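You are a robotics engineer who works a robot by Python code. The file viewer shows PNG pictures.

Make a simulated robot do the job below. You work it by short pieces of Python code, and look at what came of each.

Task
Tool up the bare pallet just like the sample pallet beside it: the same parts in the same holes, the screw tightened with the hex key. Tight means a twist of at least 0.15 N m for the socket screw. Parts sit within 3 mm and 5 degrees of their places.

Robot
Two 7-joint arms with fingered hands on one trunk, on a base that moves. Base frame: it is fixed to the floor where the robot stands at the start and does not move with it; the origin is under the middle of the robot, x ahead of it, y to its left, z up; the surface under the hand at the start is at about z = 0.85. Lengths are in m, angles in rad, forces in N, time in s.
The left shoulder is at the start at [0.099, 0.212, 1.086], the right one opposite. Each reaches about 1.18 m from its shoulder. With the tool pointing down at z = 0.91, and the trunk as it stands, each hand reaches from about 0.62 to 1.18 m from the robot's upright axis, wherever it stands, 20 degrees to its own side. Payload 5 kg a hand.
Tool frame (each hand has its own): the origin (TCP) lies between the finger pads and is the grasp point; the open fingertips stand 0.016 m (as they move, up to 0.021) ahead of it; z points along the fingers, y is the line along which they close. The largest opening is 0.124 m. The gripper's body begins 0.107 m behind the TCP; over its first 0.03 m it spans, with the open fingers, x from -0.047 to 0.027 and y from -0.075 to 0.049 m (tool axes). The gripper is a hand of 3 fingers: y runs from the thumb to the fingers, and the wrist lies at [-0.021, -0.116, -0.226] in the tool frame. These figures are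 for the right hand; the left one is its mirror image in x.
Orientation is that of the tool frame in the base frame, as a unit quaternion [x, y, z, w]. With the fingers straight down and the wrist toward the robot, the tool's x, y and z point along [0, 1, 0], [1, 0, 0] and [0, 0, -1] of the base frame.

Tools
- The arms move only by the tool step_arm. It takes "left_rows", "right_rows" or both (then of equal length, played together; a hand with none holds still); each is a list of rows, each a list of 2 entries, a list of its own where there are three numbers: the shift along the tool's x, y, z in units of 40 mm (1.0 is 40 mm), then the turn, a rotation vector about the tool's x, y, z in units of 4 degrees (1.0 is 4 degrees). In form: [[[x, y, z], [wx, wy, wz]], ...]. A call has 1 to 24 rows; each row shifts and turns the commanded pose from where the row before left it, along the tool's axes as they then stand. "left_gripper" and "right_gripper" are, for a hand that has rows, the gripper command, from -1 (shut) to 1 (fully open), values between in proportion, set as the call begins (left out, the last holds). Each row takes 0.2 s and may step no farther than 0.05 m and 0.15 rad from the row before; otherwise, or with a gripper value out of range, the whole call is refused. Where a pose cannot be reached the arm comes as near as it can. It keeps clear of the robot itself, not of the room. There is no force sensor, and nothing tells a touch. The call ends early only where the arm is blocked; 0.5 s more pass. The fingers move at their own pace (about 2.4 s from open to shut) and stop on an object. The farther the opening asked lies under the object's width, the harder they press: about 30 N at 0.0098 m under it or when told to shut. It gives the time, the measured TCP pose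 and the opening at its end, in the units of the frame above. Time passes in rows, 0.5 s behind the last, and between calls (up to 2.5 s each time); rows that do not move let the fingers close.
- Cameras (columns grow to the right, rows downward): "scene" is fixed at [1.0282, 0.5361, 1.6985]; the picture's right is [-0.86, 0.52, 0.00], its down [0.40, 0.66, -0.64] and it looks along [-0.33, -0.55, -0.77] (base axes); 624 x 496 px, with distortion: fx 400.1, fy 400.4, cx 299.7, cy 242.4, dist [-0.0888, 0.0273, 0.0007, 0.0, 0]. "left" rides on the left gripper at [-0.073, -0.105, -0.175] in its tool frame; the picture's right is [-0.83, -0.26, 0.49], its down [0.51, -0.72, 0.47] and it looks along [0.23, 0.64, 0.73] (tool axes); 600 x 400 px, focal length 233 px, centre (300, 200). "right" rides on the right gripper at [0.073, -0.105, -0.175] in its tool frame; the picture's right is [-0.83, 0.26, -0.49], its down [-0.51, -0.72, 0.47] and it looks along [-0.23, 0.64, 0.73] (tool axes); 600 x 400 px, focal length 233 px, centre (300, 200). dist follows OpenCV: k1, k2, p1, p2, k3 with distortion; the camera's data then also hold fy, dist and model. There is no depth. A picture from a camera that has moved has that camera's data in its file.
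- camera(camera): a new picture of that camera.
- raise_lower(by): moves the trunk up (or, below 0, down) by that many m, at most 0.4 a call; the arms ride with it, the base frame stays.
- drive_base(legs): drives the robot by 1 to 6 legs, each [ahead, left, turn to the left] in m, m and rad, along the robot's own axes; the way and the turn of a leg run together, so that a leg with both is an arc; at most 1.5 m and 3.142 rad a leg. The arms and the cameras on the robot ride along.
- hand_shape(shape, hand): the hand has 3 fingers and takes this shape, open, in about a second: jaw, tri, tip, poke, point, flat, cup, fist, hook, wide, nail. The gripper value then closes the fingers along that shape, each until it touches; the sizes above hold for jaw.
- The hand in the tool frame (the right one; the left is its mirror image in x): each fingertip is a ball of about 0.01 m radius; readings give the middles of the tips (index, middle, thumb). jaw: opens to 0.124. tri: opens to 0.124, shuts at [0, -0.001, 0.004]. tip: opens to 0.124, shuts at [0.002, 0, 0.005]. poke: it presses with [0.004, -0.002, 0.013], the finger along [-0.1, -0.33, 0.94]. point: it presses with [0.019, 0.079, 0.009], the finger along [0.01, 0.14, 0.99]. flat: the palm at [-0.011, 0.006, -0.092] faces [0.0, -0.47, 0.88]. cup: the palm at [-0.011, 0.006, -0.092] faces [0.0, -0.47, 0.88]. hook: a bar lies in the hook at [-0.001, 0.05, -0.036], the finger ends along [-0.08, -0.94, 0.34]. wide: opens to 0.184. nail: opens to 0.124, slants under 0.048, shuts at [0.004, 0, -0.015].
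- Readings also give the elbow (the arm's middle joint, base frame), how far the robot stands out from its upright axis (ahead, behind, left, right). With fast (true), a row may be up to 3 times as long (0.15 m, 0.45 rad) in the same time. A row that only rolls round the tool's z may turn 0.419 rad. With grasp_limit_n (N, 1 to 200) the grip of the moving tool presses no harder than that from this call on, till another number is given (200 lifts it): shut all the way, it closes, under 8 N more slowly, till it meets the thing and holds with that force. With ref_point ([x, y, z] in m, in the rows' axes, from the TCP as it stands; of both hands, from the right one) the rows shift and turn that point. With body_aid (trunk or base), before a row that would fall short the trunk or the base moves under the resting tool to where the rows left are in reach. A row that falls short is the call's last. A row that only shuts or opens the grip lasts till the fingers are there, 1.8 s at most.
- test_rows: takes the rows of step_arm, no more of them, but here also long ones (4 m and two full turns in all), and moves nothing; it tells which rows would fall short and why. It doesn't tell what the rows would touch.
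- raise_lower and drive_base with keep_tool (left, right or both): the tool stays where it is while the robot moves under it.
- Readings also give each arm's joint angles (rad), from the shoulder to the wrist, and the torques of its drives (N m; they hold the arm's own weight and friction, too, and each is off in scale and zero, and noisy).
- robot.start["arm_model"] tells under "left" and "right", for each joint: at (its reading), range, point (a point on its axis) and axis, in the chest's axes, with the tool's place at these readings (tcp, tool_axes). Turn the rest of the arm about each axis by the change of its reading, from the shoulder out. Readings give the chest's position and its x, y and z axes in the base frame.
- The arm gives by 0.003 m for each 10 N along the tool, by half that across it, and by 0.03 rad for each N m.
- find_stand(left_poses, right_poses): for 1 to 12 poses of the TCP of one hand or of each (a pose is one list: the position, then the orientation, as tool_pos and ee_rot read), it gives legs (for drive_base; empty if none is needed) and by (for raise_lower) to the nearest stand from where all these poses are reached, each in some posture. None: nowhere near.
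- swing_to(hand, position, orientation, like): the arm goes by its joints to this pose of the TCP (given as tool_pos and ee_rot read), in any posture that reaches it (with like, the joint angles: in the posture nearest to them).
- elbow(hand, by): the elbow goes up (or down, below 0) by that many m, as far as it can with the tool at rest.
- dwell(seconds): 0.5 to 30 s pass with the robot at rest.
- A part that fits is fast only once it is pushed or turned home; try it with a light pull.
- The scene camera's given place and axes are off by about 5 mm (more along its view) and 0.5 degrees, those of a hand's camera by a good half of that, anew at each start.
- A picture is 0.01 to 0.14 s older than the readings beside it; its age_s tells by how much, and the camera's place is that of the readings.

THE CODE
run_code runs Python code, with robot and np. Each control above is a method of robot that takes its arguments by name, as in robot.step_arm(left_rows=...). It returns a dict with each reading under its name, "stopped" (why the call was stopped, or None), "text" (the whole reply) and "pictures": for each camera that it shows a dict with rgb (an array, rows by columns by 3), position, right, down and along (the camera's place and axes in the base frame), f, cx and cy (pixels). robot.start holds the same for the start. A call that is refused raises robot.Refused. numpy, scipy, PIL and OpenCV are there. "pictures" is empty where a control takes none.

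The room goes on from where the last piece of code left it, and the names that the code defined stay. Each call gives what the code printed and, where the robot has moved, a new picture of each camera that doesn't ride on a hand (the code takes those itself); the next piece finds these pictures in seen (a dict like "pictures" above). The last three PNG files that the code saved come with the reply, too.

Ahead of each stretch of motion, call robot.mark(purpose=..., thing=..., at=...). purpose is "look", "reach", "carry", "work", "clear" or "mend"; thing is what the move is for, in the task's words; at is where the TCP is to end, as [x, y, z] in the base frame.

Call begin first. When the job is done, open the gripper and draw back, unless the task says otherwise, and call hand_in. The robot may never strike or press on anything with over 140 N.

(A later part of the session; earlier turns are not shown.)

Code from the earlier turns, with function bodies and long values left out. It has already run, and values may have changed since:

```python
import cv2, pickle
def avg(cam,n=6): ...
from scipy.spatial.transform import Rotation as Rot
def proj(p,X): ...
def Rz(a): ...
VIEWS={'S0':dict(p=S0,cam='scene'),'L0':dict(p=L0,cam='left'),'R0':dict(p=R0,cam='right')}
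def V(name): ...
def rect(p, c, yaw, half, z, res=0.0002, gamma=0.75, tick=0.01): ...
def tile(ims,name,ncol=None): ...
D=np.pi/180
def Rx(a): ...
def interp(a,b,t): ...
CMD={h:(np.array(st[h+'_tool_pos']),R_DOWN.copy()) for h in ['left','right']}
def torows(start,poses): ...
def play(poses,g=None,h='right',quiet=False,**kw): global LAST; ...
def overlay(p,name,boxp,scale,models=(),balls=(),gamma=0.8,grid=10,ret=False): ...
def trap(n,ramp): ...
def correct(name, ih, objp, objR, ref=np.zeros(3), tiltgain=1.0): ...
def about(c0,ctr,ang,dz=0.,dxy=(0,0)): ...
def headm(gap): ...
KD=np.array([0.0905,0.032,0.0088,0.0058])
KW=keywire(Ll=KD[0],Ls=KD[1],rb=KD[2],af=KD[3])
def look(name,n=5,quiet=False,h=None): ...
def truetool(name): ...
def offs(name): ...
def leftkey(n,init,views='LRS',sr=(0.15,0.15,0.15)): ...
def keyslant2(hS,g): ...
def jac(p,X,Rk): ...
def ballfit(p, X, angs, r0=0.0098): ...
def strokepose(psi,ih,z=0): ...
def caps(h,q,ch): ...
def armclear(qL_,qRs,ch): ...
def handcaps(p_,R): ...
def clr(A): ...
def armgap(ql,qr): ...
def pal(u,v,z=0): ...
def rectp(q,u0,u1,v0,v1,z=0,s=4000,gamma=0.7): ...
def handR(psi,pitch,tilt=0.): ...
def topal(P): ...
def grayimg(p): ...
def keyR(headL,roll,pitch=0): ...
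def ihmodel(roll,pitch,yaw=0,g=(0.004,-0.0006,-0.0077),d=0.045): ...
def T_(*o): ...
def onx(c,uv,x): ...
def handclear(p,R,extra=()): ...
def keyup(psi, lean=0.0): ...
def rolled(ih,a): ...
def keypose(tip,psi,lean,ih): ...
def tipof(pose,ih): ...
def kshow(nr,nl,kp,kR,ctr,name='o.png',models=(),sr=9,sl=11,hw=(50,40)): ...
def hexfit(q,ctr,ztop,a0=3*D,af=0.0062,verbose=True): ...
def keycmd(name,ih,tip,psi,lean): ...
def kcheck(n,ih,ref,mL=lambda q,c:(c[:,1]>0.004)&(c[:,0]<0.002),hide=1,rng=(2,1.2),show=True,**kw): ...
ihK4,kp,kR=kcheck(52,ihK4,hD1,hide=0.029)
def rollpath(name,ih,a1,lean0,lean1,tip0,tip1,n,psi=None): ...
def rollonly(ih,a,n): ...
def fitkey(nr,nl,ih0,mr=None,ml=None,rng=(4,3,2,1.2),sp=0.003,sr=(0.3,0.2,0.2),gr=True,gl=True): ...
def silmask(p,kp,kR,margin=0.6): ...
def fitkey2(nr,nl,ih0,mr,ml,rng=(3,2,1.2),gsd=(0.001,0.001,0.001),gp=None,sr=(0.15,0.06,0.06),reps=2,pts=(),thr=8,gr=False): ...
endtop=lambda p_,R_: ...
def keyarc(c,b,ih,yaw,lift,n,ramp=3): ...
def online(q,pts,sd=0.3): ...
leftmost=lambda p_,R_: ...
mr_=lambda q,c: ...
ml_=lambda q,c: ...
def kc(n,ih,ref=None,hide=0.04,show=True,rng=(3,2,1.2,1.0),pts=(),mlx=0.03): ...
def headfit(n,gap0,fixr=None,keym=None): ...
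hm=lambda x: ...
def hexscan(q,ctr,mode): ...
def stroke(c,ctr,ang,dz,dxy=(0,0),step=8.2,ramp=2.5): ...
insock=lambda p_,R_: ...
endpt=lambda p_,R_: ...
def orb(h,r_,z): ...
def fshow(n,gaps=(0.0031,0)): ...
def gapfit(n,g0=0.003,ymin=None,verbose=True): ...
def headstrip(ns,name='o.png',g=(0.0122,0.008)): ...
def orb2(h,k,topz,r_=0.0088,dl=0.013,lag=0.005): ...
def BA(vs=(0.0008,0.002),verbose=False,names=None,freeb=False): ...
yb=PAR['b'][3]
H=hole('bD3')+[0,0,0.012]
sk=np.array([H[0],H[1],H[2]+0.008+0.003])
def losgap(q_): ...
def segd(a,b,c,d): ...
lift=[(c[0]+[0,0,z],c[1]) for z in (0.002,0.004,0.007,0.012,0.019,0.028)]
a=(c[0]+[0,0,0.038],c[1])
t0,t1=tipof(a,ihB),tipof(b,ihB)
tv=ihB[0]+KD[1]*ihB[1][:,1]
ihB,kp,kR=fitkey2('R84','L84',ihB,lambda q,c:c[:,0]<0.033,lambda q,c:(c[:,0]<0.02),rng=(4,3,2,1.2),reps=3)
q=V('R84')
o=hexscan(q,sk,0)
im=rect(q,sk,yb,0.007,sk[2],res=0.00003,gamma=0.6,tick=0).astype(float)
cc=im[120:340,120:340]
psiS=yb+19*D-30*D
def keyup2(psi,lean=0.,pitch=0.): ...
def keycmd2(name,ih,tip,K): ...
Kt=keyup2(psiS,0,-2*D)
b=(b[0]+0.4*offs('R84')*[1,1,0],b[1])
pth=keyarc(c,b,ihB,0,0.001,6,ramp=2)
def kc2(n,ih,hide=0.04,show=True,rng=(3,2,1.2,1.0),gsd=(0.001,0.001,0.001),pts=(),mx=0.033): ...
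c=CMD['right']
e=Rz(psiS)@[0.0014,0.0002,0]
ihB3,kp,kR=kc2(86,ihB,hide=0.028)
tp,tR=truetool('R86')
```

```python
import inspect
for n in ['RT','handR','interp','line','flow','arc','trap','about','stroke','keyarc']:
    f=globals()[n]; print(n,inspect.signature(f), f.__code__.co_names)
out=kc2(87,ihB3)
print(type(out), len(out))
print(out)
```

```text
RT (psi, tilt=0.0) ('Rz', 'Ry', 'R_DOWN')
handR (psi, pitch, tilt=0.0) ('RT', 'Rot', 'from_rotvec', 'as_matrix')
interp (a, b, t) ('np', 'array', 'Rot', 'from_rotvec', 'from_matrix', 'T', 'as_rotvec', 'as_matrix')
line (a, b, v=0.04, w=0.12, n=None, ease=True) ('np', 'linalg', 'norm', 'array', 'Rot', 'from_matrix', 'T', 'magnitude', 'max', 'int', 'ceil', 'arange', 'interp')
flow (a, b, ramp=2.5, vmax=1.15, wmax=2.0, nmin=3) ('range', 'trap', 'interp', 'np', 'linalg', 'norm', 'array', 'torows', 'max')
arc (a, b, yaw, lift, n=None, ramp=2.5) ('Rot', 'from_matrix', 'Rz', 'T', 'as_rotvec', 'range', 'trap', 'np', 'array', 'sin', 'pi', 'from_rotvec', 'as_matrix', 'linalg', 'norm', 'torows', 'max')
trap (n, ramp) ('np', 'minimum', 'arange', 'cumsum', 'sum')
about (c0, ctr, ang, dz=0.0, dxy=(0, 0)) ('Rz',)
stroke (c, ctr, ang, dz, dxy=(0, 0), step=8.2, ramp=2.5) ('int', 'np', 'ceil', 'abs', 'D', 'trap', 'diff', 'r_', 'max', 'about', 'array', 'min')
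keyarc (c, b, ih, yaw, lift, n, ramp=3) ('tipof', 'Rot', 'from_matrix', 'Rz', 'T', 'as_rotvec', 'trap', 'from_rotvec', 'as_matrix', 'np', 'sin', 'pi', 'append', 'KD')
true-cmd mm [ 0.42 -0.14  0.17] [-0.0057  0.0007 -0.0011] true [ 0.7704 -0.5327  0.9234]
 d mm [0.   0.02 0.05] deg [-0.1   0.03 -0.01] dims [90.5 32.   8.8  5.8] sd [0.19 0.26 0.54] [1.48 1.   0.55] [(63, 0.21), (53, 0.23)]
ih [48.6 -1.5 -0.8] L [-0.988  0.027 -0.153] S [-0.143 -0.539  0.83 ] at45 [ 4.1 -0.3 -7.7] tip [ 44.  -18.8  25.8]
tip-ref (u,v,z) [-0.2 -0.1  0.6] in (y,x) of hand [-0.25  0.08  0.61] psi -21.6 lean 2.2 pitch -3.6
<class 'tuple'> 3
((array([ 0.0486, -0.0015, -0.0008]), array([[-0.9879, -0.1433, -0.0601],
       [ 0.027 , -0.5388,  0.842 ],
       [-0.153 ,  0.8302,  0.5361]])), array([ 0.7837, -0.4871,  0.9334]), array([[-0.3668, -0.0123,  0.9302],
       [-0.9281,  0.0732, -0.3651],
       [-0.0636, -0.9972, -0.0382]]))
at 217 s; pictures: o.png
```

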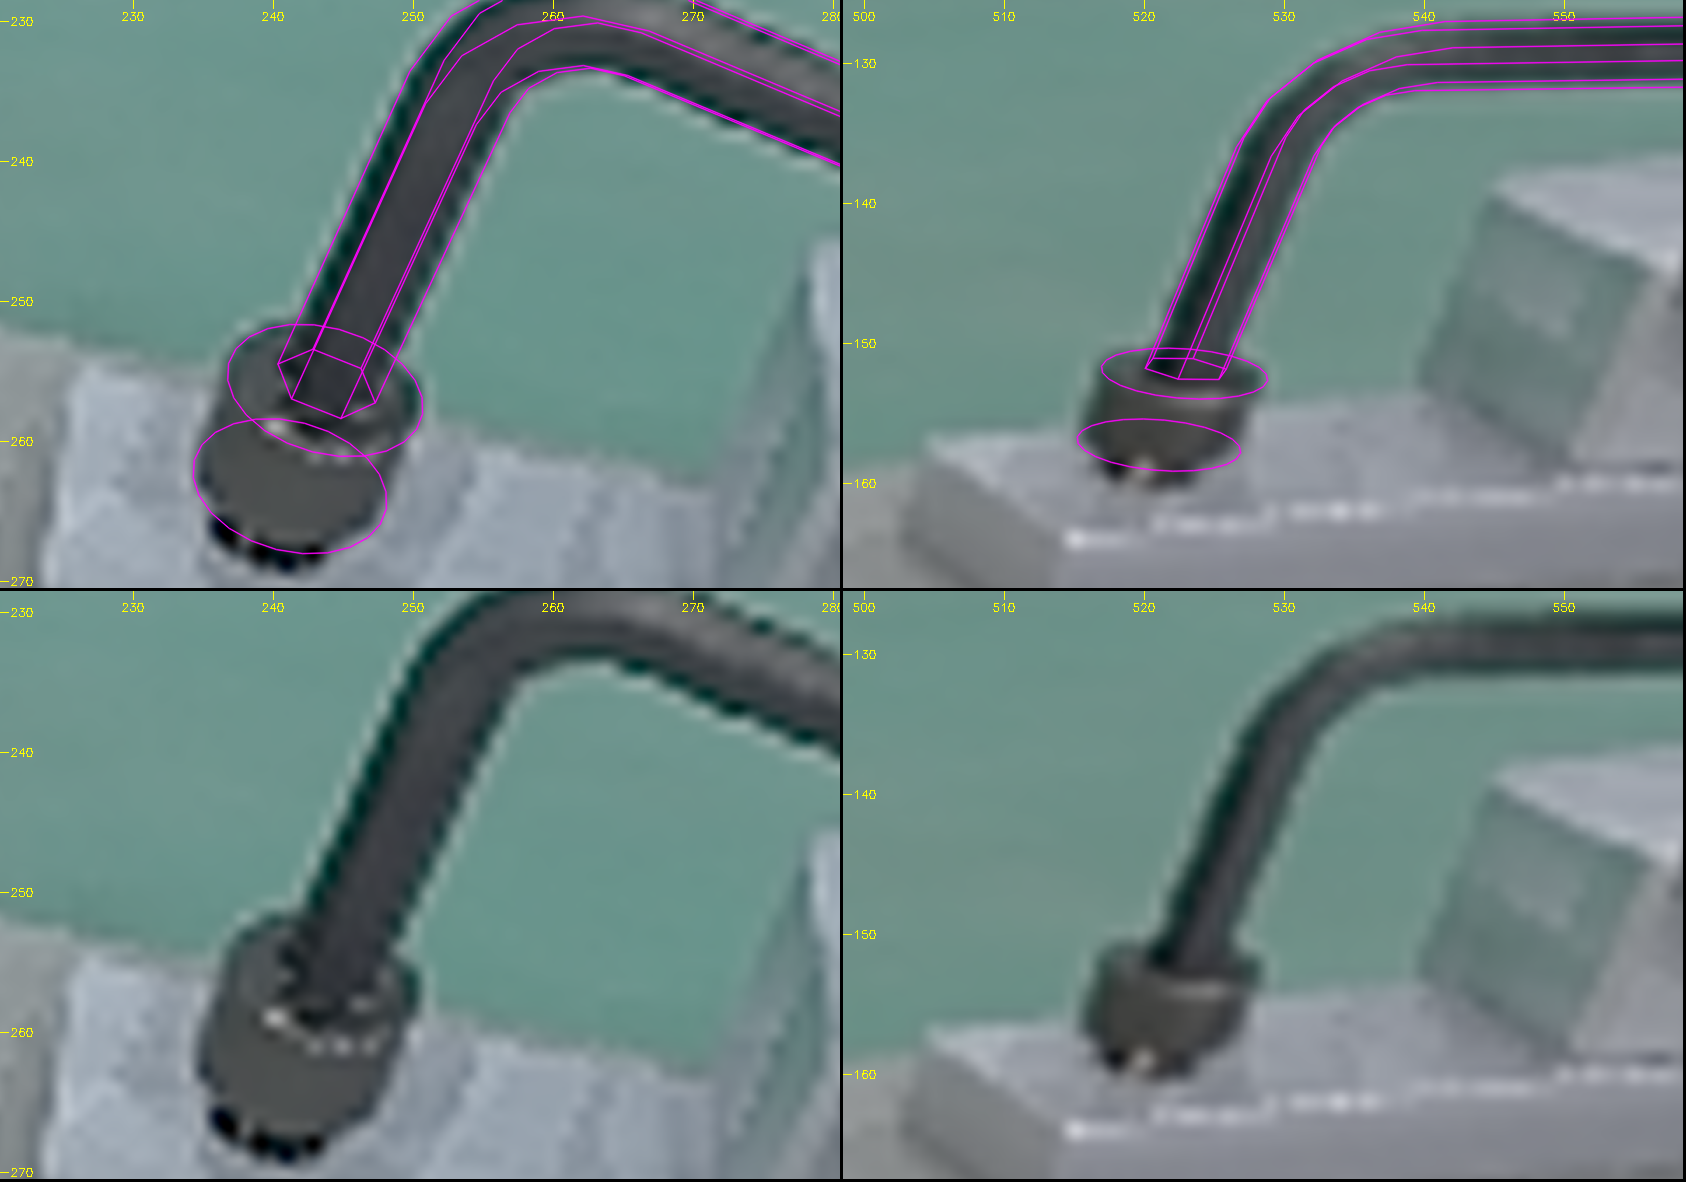

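```python
ihB3=out[0]
c=CMD['right']
ex=Rz(psiS+np.pi/2)@np.array([1.,0,0])
ps=[]
N=7
for i in range(1,N+1):
    t=i/N
    dz=-0.0014*min(1,t*1.3)
    dx=-0.0004-0.0006*t
    ang=-12*D*max(0,(i-1)/(N-1))
    e=Rz(ang)@ex
    ps.append(about(c,sk,ang,dz,(e*dx)[:2]))
print([handclear(*p) for p in ps[::3]])
robot.mark(purpose='work',thing='hex key into the socket screw',at=ps[-1][0].tolist())
play(ps)
out=kc2(88,ihB3)
```

```text
[(0.0034, 0, 3), (0.005, 0, 3), (0.0067, 9, 3)]
t 219.2 pos [ 0.7603 -0.5289  0.9214] err mm [ 0.5  0.7 -0.4] rot err [-0.0092  0.0012 -0.0004] w 0.0009
  q [1.52, 1.342, -1.576, 1.859, -0.099, -0.738, 1.97] tau [25.79, 14.18, 20.69, 2.99, -1.0, -0.38, -0.05] tips [[0.0066, 0.0089, -0.0151], [-0.0136, -0.0041, -0.0689], [0.0032, -0.0111, -0.0172]]
true-cmd mm [1.01 0.17 0.46] [-0.0081  0.0009 -0.0019] true [ 0.7608 -0.5294  0.9223]
 d mm [-0.   -0.01 -0.06] deg [ 0.05 -0.13  0.03] dims [90.5 32.   8.8  5.8] sd [0.18 0.28 0.68] [1.41 1.12 0.55] [(63, 0.2), (52, 0.27)]
ih [48.9 -2.1 -1.5] L [-0.991  0.038 -0.13 ] S [-0.129 -0.553  0.823] at45 [ 4.3 -0.4 -7.4] tip [ 44.7 -19.8  24.8]
tip-ref (u,v,z) [-1.  -0.8 -0.2] in (y,x) of hand [-1.26  0.35 -0.17] psi -32.4 lean 2.9 pitch -4.4
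at 219 s; pictures: scene, o.png
```

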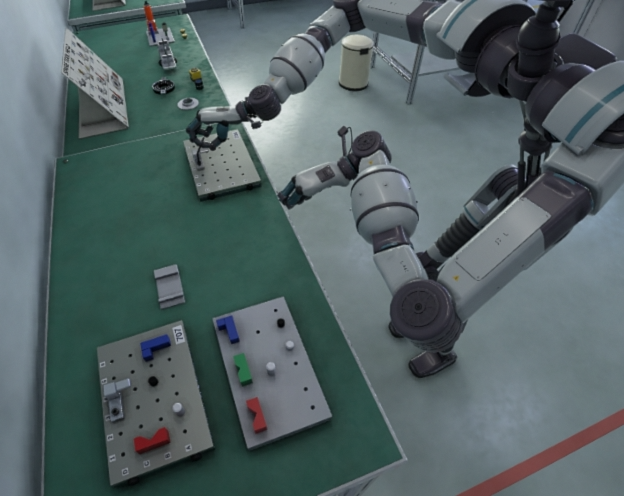

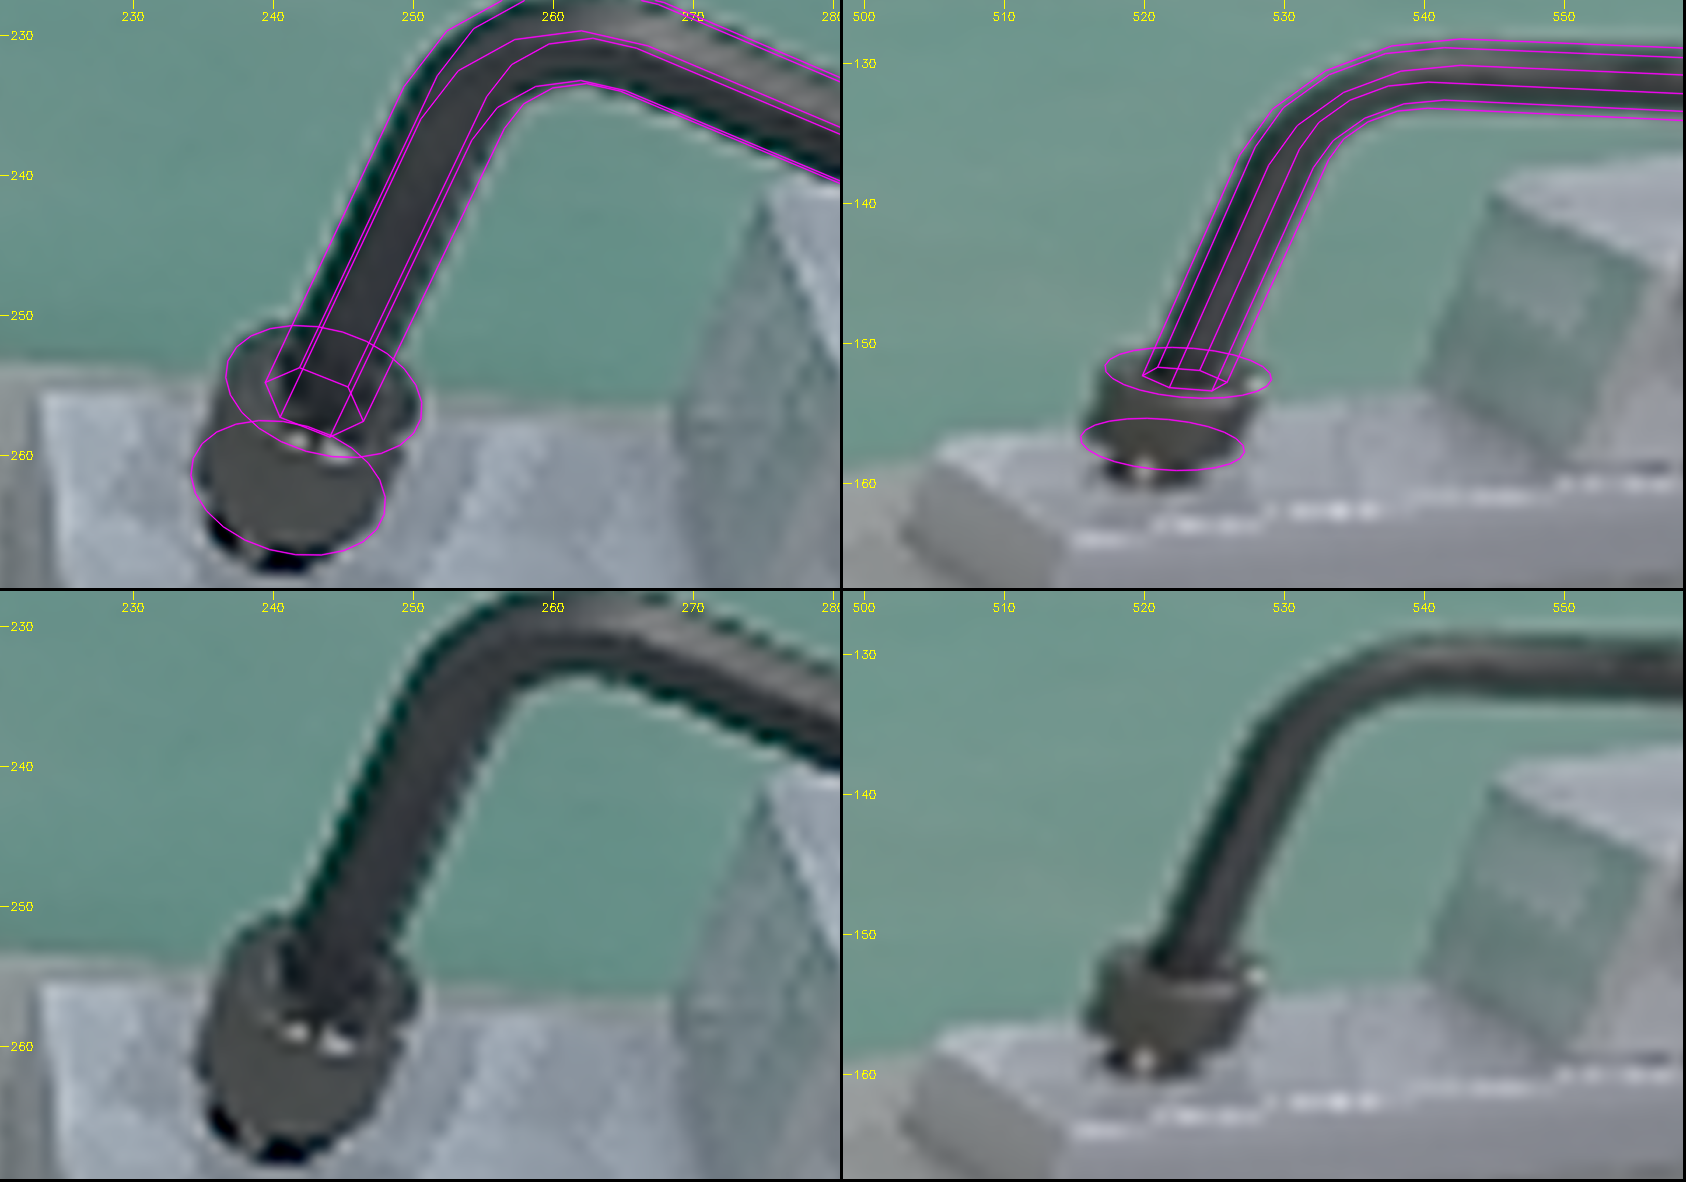

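```python
ihB4=out[0]
c=CMD['right']
psi=-33.6*D
ex=Rz(psi+np.pi/2)@np.array([1.,0,0]); ey=Rz(psi)@np.array([1.,0,0])
ps=[]
N=6
for i in range(1,N+1):
    t=i/N
    ang=-7*D*t
    d=Rz(ang)@(ex*(-0.0006*t)+ey*0.0006*min(1,2*t))
    ps.append(about(c,sk,ang,-0.0015*t,d[:2]))
print([handclear(*p) for p in ps[::2]])
play(ps)
out=kc2(89,ihB4)
```

```text
[(0.0064, 9, 3), (0.0059, 9, 3), (0.0054, 9, 3)]
t 220.7 pos [ 0.7556 -0.5265  0.92  ] err mm [ 1.   0.7 -0.3] rot err [-0.0029 -0.0038  0.0055] w 0.001
  q [1.569, 1.321, -1.628, 1.897, -0.075, -0.906, 2.014] tau [25.6, 12.29, 20.46, 3.77, -1.17, 0.44, 0.03] tips [[0.0066, 0.0089, -0.0151], [-0.0136, -0.0041, -0.0689], [0.0032, -0.0111, -0.0172]]
true-cmd mm [1.36 0.11 0.21] [-0.0028 -0.0026  0.0039] true [ 0.756  -0.5271  0.9206]
 d mm [-0.01 -0.12 -0.23] deg [-0.21 -0.26  0.1 ] dims [90.5 32.   8.8  5.8] sd [0.2  0.43 0.76] [1.9  1.06 0.6 ] [(60, 0.16), (53, 0.26)]
ih [48.6 -2.5 -3.6] L [-0.994  0.045 -0.095] S [-0.105 -0.463  0.88 ] at45 [ 3.9 -0.5 -7.9] tip [ 45.2 -17.3  24.5]
tip-ref (u,v,z) [1.2 0.3 0. ] in (y,x) of hand [1.23 0.33 0.  ] psi -37.6 lean -3.3 pitch -6.3
at 221 s; pictures: scene, o.png
```

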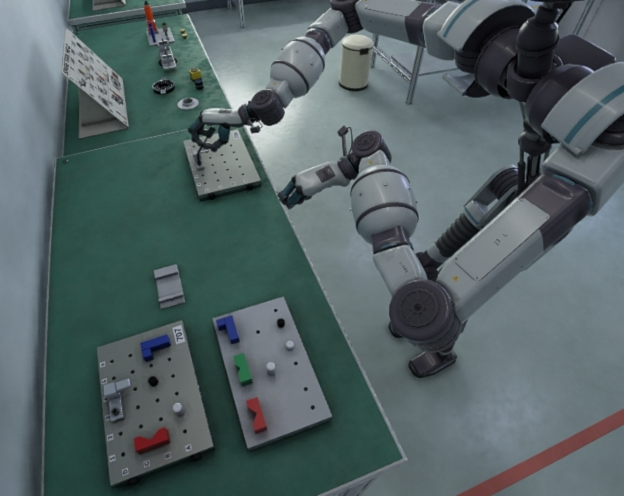

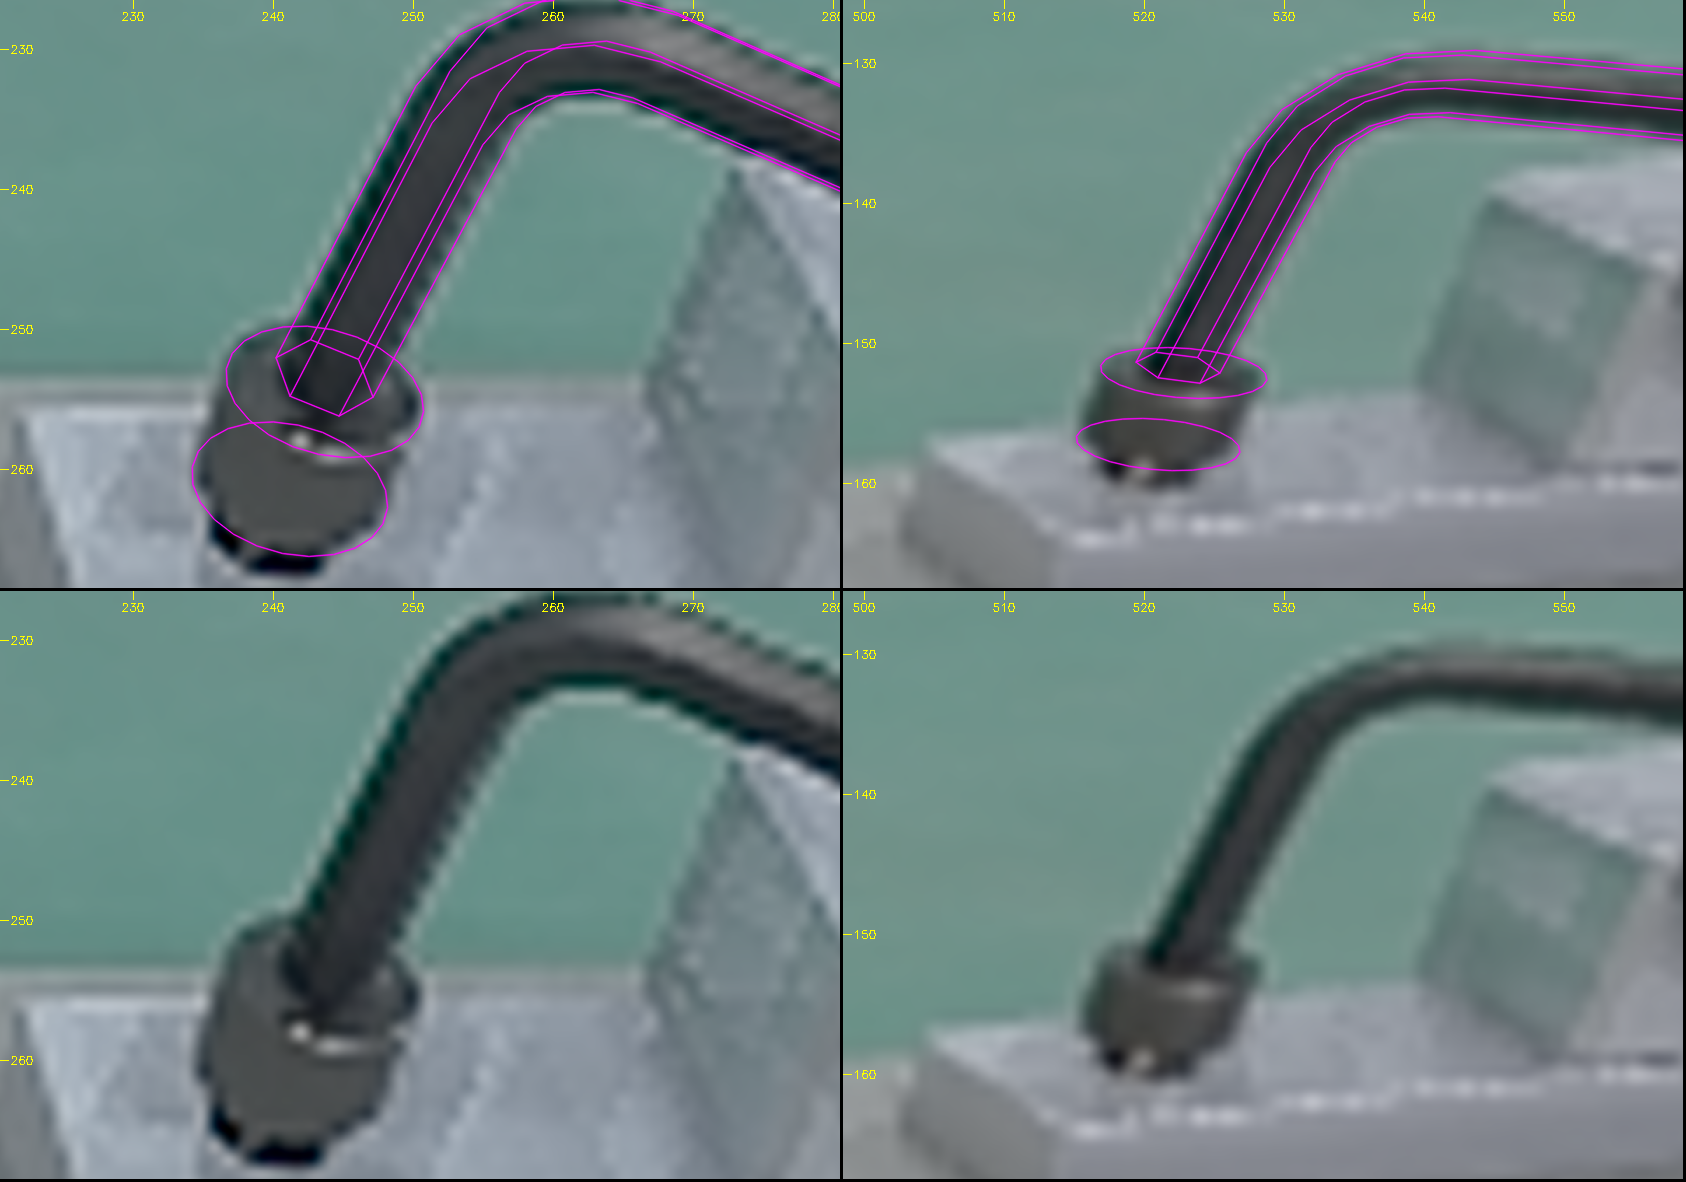

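```python
ihB5=out[0]
gp=np.array([0.004,-0.0005,-0.0077])
def seek(c,psi,tw,pit,prs,dz,N,lean=0.0,dx=0.0,dy=0.0,ctr=None,wig=0.0):
    ctr=sk if ctr is None else ctr
    ex=Rz(psi+np.pi/2)@np.array([1.,0,0]); ey=Rz(psi)@np.array([1.,0,0])
    ps=[]
    for i in range(1,N+1):
        t=i/N
        # press: turn about tool y through the grip point
        Rp=Rot.from_rotvec([0,-prs*t,0]).as_matrix()
        p=c[0]+c[1]@(gp-Rp@gp); R=c[1]@Rp
        Q=Rz(tw*t)@Rot.from_rotvec(ey*(-pit*t)).as_matrix()@Rot.from_rotvec(ex*(lean*t)).as_matrix()
        off=Rz(tw*t)@(ex*dx*t+ey*dy*t+wig*np.sin(np.pi*t)**0.5*(ex*np.cos(4*np.pi*t)+ey*np.sin(4*np.pi*t)) if t<1 else ex*dx+ey*dy)
        ps.append((ctr+Q@(p-ctr)+off+np.array([0,0,dz*t]),Q@R))
    return ps
c=CMD['right']
ps=seek(c,-40.6*D,-9*D,5*D,2.5*D,-0.0006,8)
# check the sign: key pitch after the move if it were rigid
for p in (c,ps[-1]):
    K=p[1]@ihB5[1]; print('pitch',np.degrees(np.arcsin(K[2,0])),'tip',(tipof(p,ihB5)-sk)*1000,p[0], handclear(*p))
```

```text
pitch -6.3153456576600115 tip [-0.0751 -0.6644 -0.1667] [ 0.7546 -0.5272  0.9203] (0.0052, 9, 3)
pitch 0.8333494581870956 tip [-0.4634 -2.1597 -2.4116] [ 0.7495 -0.5211  0.9242] (0.0093, 9, 3)
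at 221 s; pictures: none, as the robot has not moved
```

```python
play(ps)
out=kc2(90,ihB5)
```

```text
t 222.7 pos [ 0.7481 -0.5204  0.9248] err mm [-1.4  0.7  0.6] rot err [-0.0055  0.0021  0.003 ] w 0.001
  q [1.588, 1.243, -1.616, 1.932, 0.033, -1.222, 1.895] tau [28.49, 10.46, 20.22, 3.79, -1.48, -0.23, -0.04] tips [[0.0066, 0.0089, -0.0151], [-0.0136, -0.0041, -0.0689], [0.0032, -0.0111, -0.0172]]
true-cmd mm [0.05 0.18 0.21] [-0.0043  0.0014  0.0024] true [ 0.7495 -0.5209  0.9244]
 d mm [-0.18 -0.38 -1.11] deg [ 1.17 -1.12  0.03] dims [90.5 32.   8.8  5.8] sd [0.19 0.35 0.71] [1.2  1.09 0.58] [(62, 0.21), (52, 0.26)]
ih [49.2 -2.5 -6.4] L [-0.999  0.035 -0.036] S [-0.049 -0.498  0.866] at45 [ 4.3 -0.9 -8. ] tip [ 47.6 -18.4  21.3]
tip-ref (u,v,z) [-0.9 -1.2  0. ] in (y,x) of hand [-1.43  0.47  0.04] psi -46.8 lean -0.7 pitch -2.1
at 223 s; pictures: scene, o.png
```

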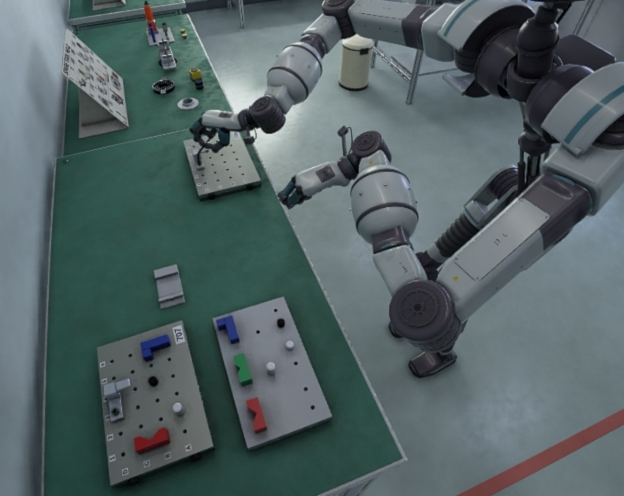

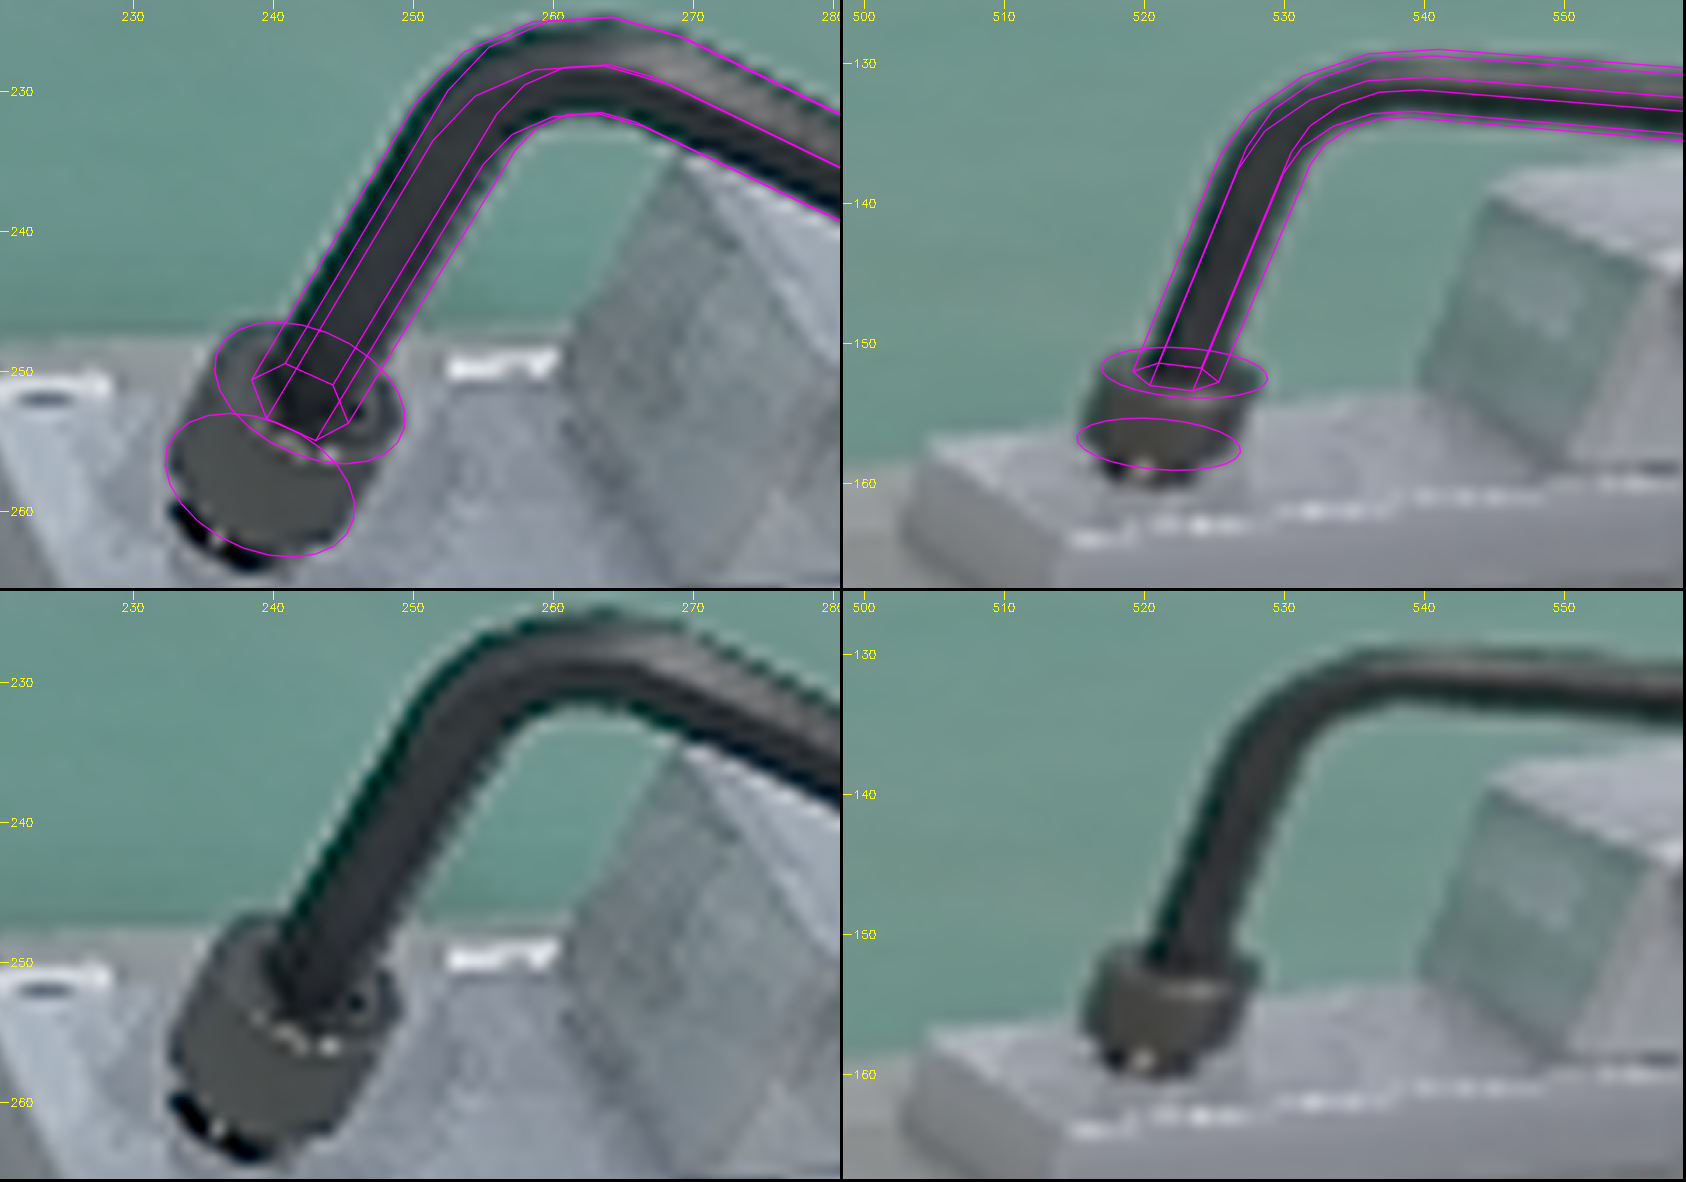

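```python
ihB6=out[0]; kp6,kR6=out[1],out[2]
def stretch(p,ctr,half=11,sc=26,lo=15,hi=110,pts=()):
    uv=proj(p,ctr)[0]
    im=np.asarray(p['rgb'],float).mean(2)
    M=np.array([[sc,0,(half-uv[0])*sc],[0,sc,(half-uv[1])*sc]],float)
    o=cv2.warpAffine(im.astype(np.float32),M,(2*half*sc,2*half*sc),flags=cv2.INTER_LANCZOS4)
    o=np.clip((o-lo)/(hi-lo),0,1)*255
    o=np.ascontiguousarray(np.repeat(o[...,None],3,2).astype(np.uint8))
    for P,col in pts:
        q=proj(p,P); q=(q@M[:,:2].T+M[:,2])
        cv2.polylines(o,[q.astype(np.int32)],True,col,1,cv2.LINE_AA)
    return o
th=np.linspace(0,2*np.pi,40)
ring=lambda r,z=0: sk+np.c_[r*np.cos(th),r*np.sin(th),0*th+z]
ims=[stretch(V('R%d'%n),sk,pts=[(ring(0.0065),(255,0,255)),(ring(0.0036),(0,255,255))],sc=20) for n in (87,88,89,90)]
ims+=[stretch(V('R%d'%n),sk,sc=20) for n in (87,88,89,90)]
ims+=[stretch(V('L%d'%n),sk,sc=20,lo=20,hi=130) for n in (87,88,89,90)]
tile(ims,'o.png',4)
print([k for k in VIEWS if k[0]=='R'][-50:])
```

```text
['R41', 'R42', 'R43', 'R44', 'R45', 'R46', 'R47', 'R48', 'R49', 'R50', 'R51', 'R52', 'R53', 'R54', 'R55', 'R56', 'R57', 'R58', 'R59', 'R60', 'R61', 'R62', 'R63', 'R64', 'R65', 'R66', 'R67', 'R68', 'R69', 'R70', 'R71', 'R72', 'R73', 'R74', 'R75', 'R76', 'R77', 'R78', 'R79', 'R80', 'R81', 'R82', 'R83', 'R84', 'R85', 'R86', 'R87', 'R88', 'R89', 'R90']
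at 223 s; pictures: o.png
```

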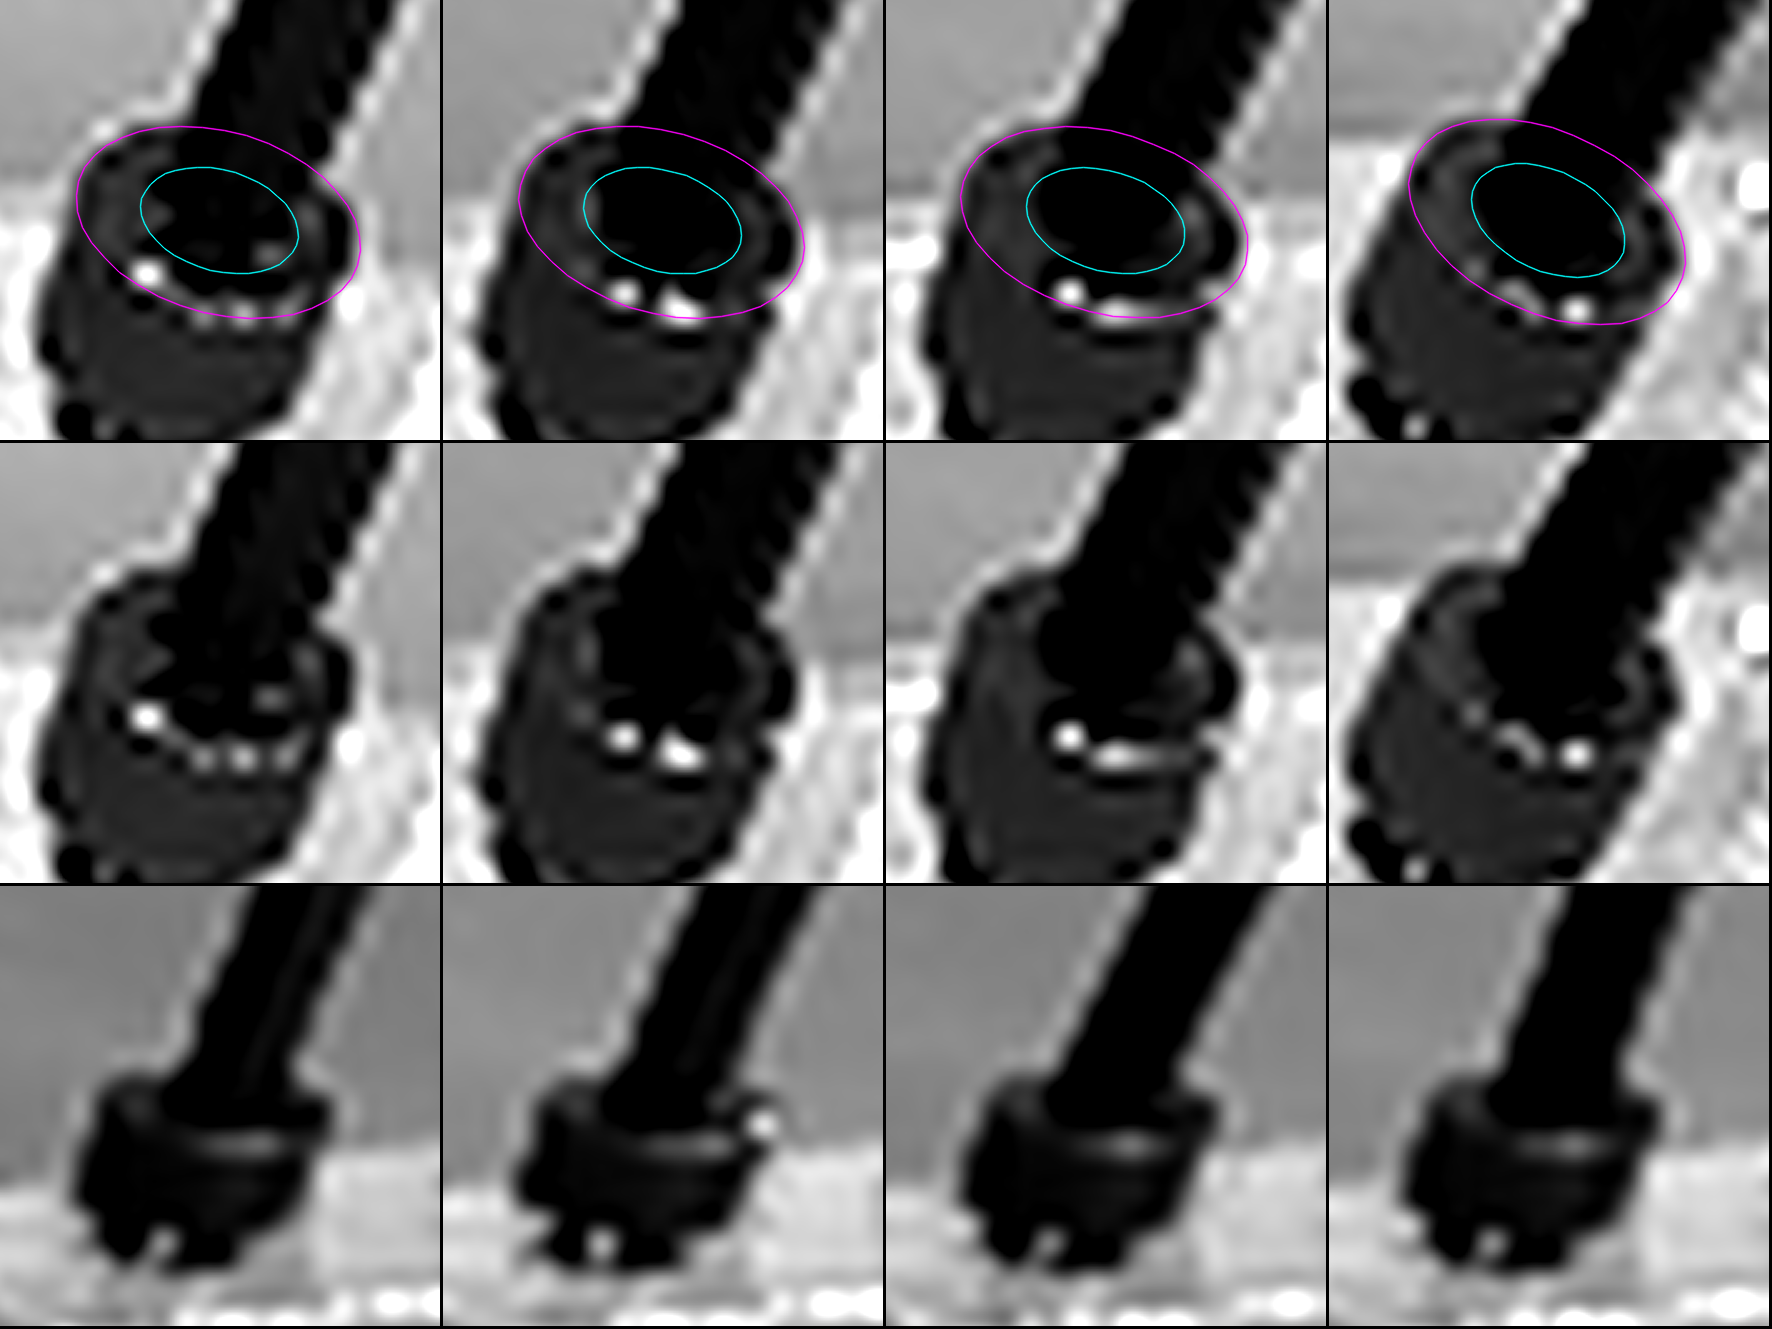

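```python
ims=[stretch(V('R%d'%n),sk,sc=20,lo=-5,hi=50) for n in (87,88,89,90)]
ims+=[stretch(V('L%d'%n),sk,sc=20,lo=-5,hi=50) for n in (87,88,89,90)]
ims+=[stretch(V('L%d'%n),sk,sc=20,lo=-5,hi=50) for n in (83,84,85,86) if 'L%d'%n in VIEWS]
tile(ims,'o.png',4)
for n in range(83,91):
    if 'L%d'%n in VIEWS: print(n,V('L%d'%n)['position'], VIEWS['L%d'%n]['position'] if 'position' in VIEWS['L%d'%n] else list(VIEWS['L%d'%n].keys()))
```

```text
84 [ 0.4848 -0.1697  1.0825] ['p', 'cam']
85 [ 0.4845 -0.1699  1.0826] ['p', 'cam']
86 [ 0.4843 -0.1696  1.0826] ['p', 'cam']
87 [ 0.4843 -0.1696  1.0826] ['p', 'cam']
88 [ 0.4846 -0.1697  1.0823] ['p', 'cam']
89 [ 0.4843 -0.17    1.0824] ['p', 'cam']
90 [ 0.4844 -0.17    1.0823] ['p', 'cam']
at 223 s; pictures: o.png
```

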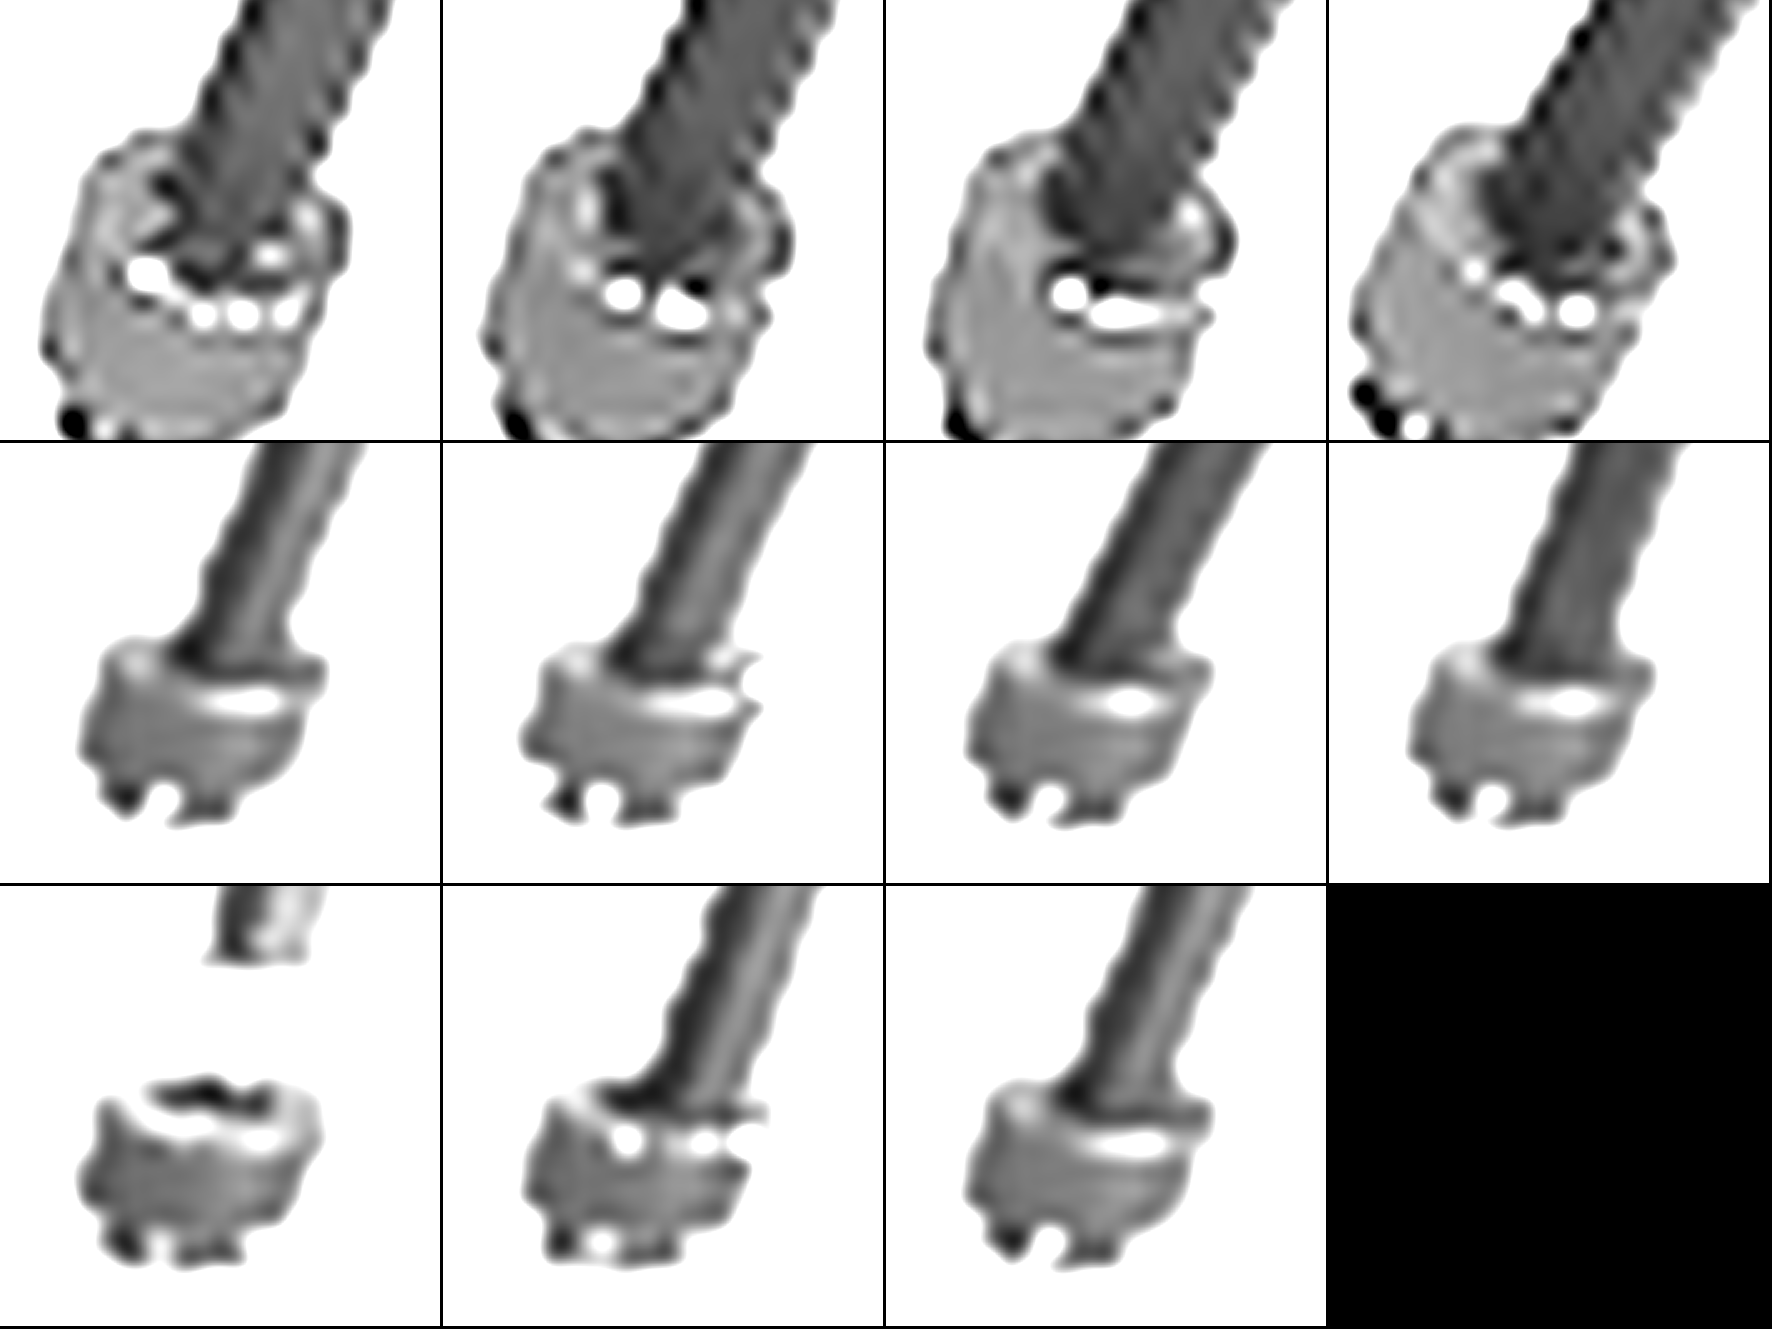

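```python
c=CMD['right']
ps=seek(c,-49.6*D,6*D,0,0,-0.0026,7,dx=-0.0004,dy=0.0004)
print(handclear(*ps[-1]))
play(ps)
out=kc2(91,ihB6)
```

```text
(0.0063, 9, 3)
t 224.4 pos [ 0.7544 -0.525   0.923 ] err mm [0.9 0.  1.4] rot err [-0.0068  0.0042 -0.0018] w 0.001
  q [1.585, 1.272, -1.616, 1.915, 0.01, -1.087, 1.864] tau [28.23, 12.5, 20.7, 2.99, -1.57, -0.36, -0.02] tips [[0.0066, 0.0089, -0.0151], [-0.0136, -0.0041, -0.0689], [0.0032, -0.0111, -0.0172]]
true-cmd mm [1.36 0.61 0.9 ] [-0.0061  0.0045 -0.0028] true [ 0.7548 -0.5244  0.9225]
 d mm [ 0.01 -0.08 -0.2 ] deg [-0.05 -0.24  0.04] dims [90.5 32.   8.8  5.8] sd [0.21 0.54 0.77] [2.1  0.95 0.63] [(59, 0.21), (53, 0.27)]
ih [48.7 -2.6 -5. ] L [-0.997  0.035 -0.07 ] S [-0.077 -0.339  0.938] at45 [ 3.9 -1.1 -8.1] tip [ 46.3 -13.5  25. ]
tip-ref (u,v,z) [ 5.1  3.2 -2.8] in (y,x) of hand [ 5.99 -0.11 -2.85] psi -42.1 lean -10.6 pitch -0.3
at 224 s; pictures: scene, o.png
```

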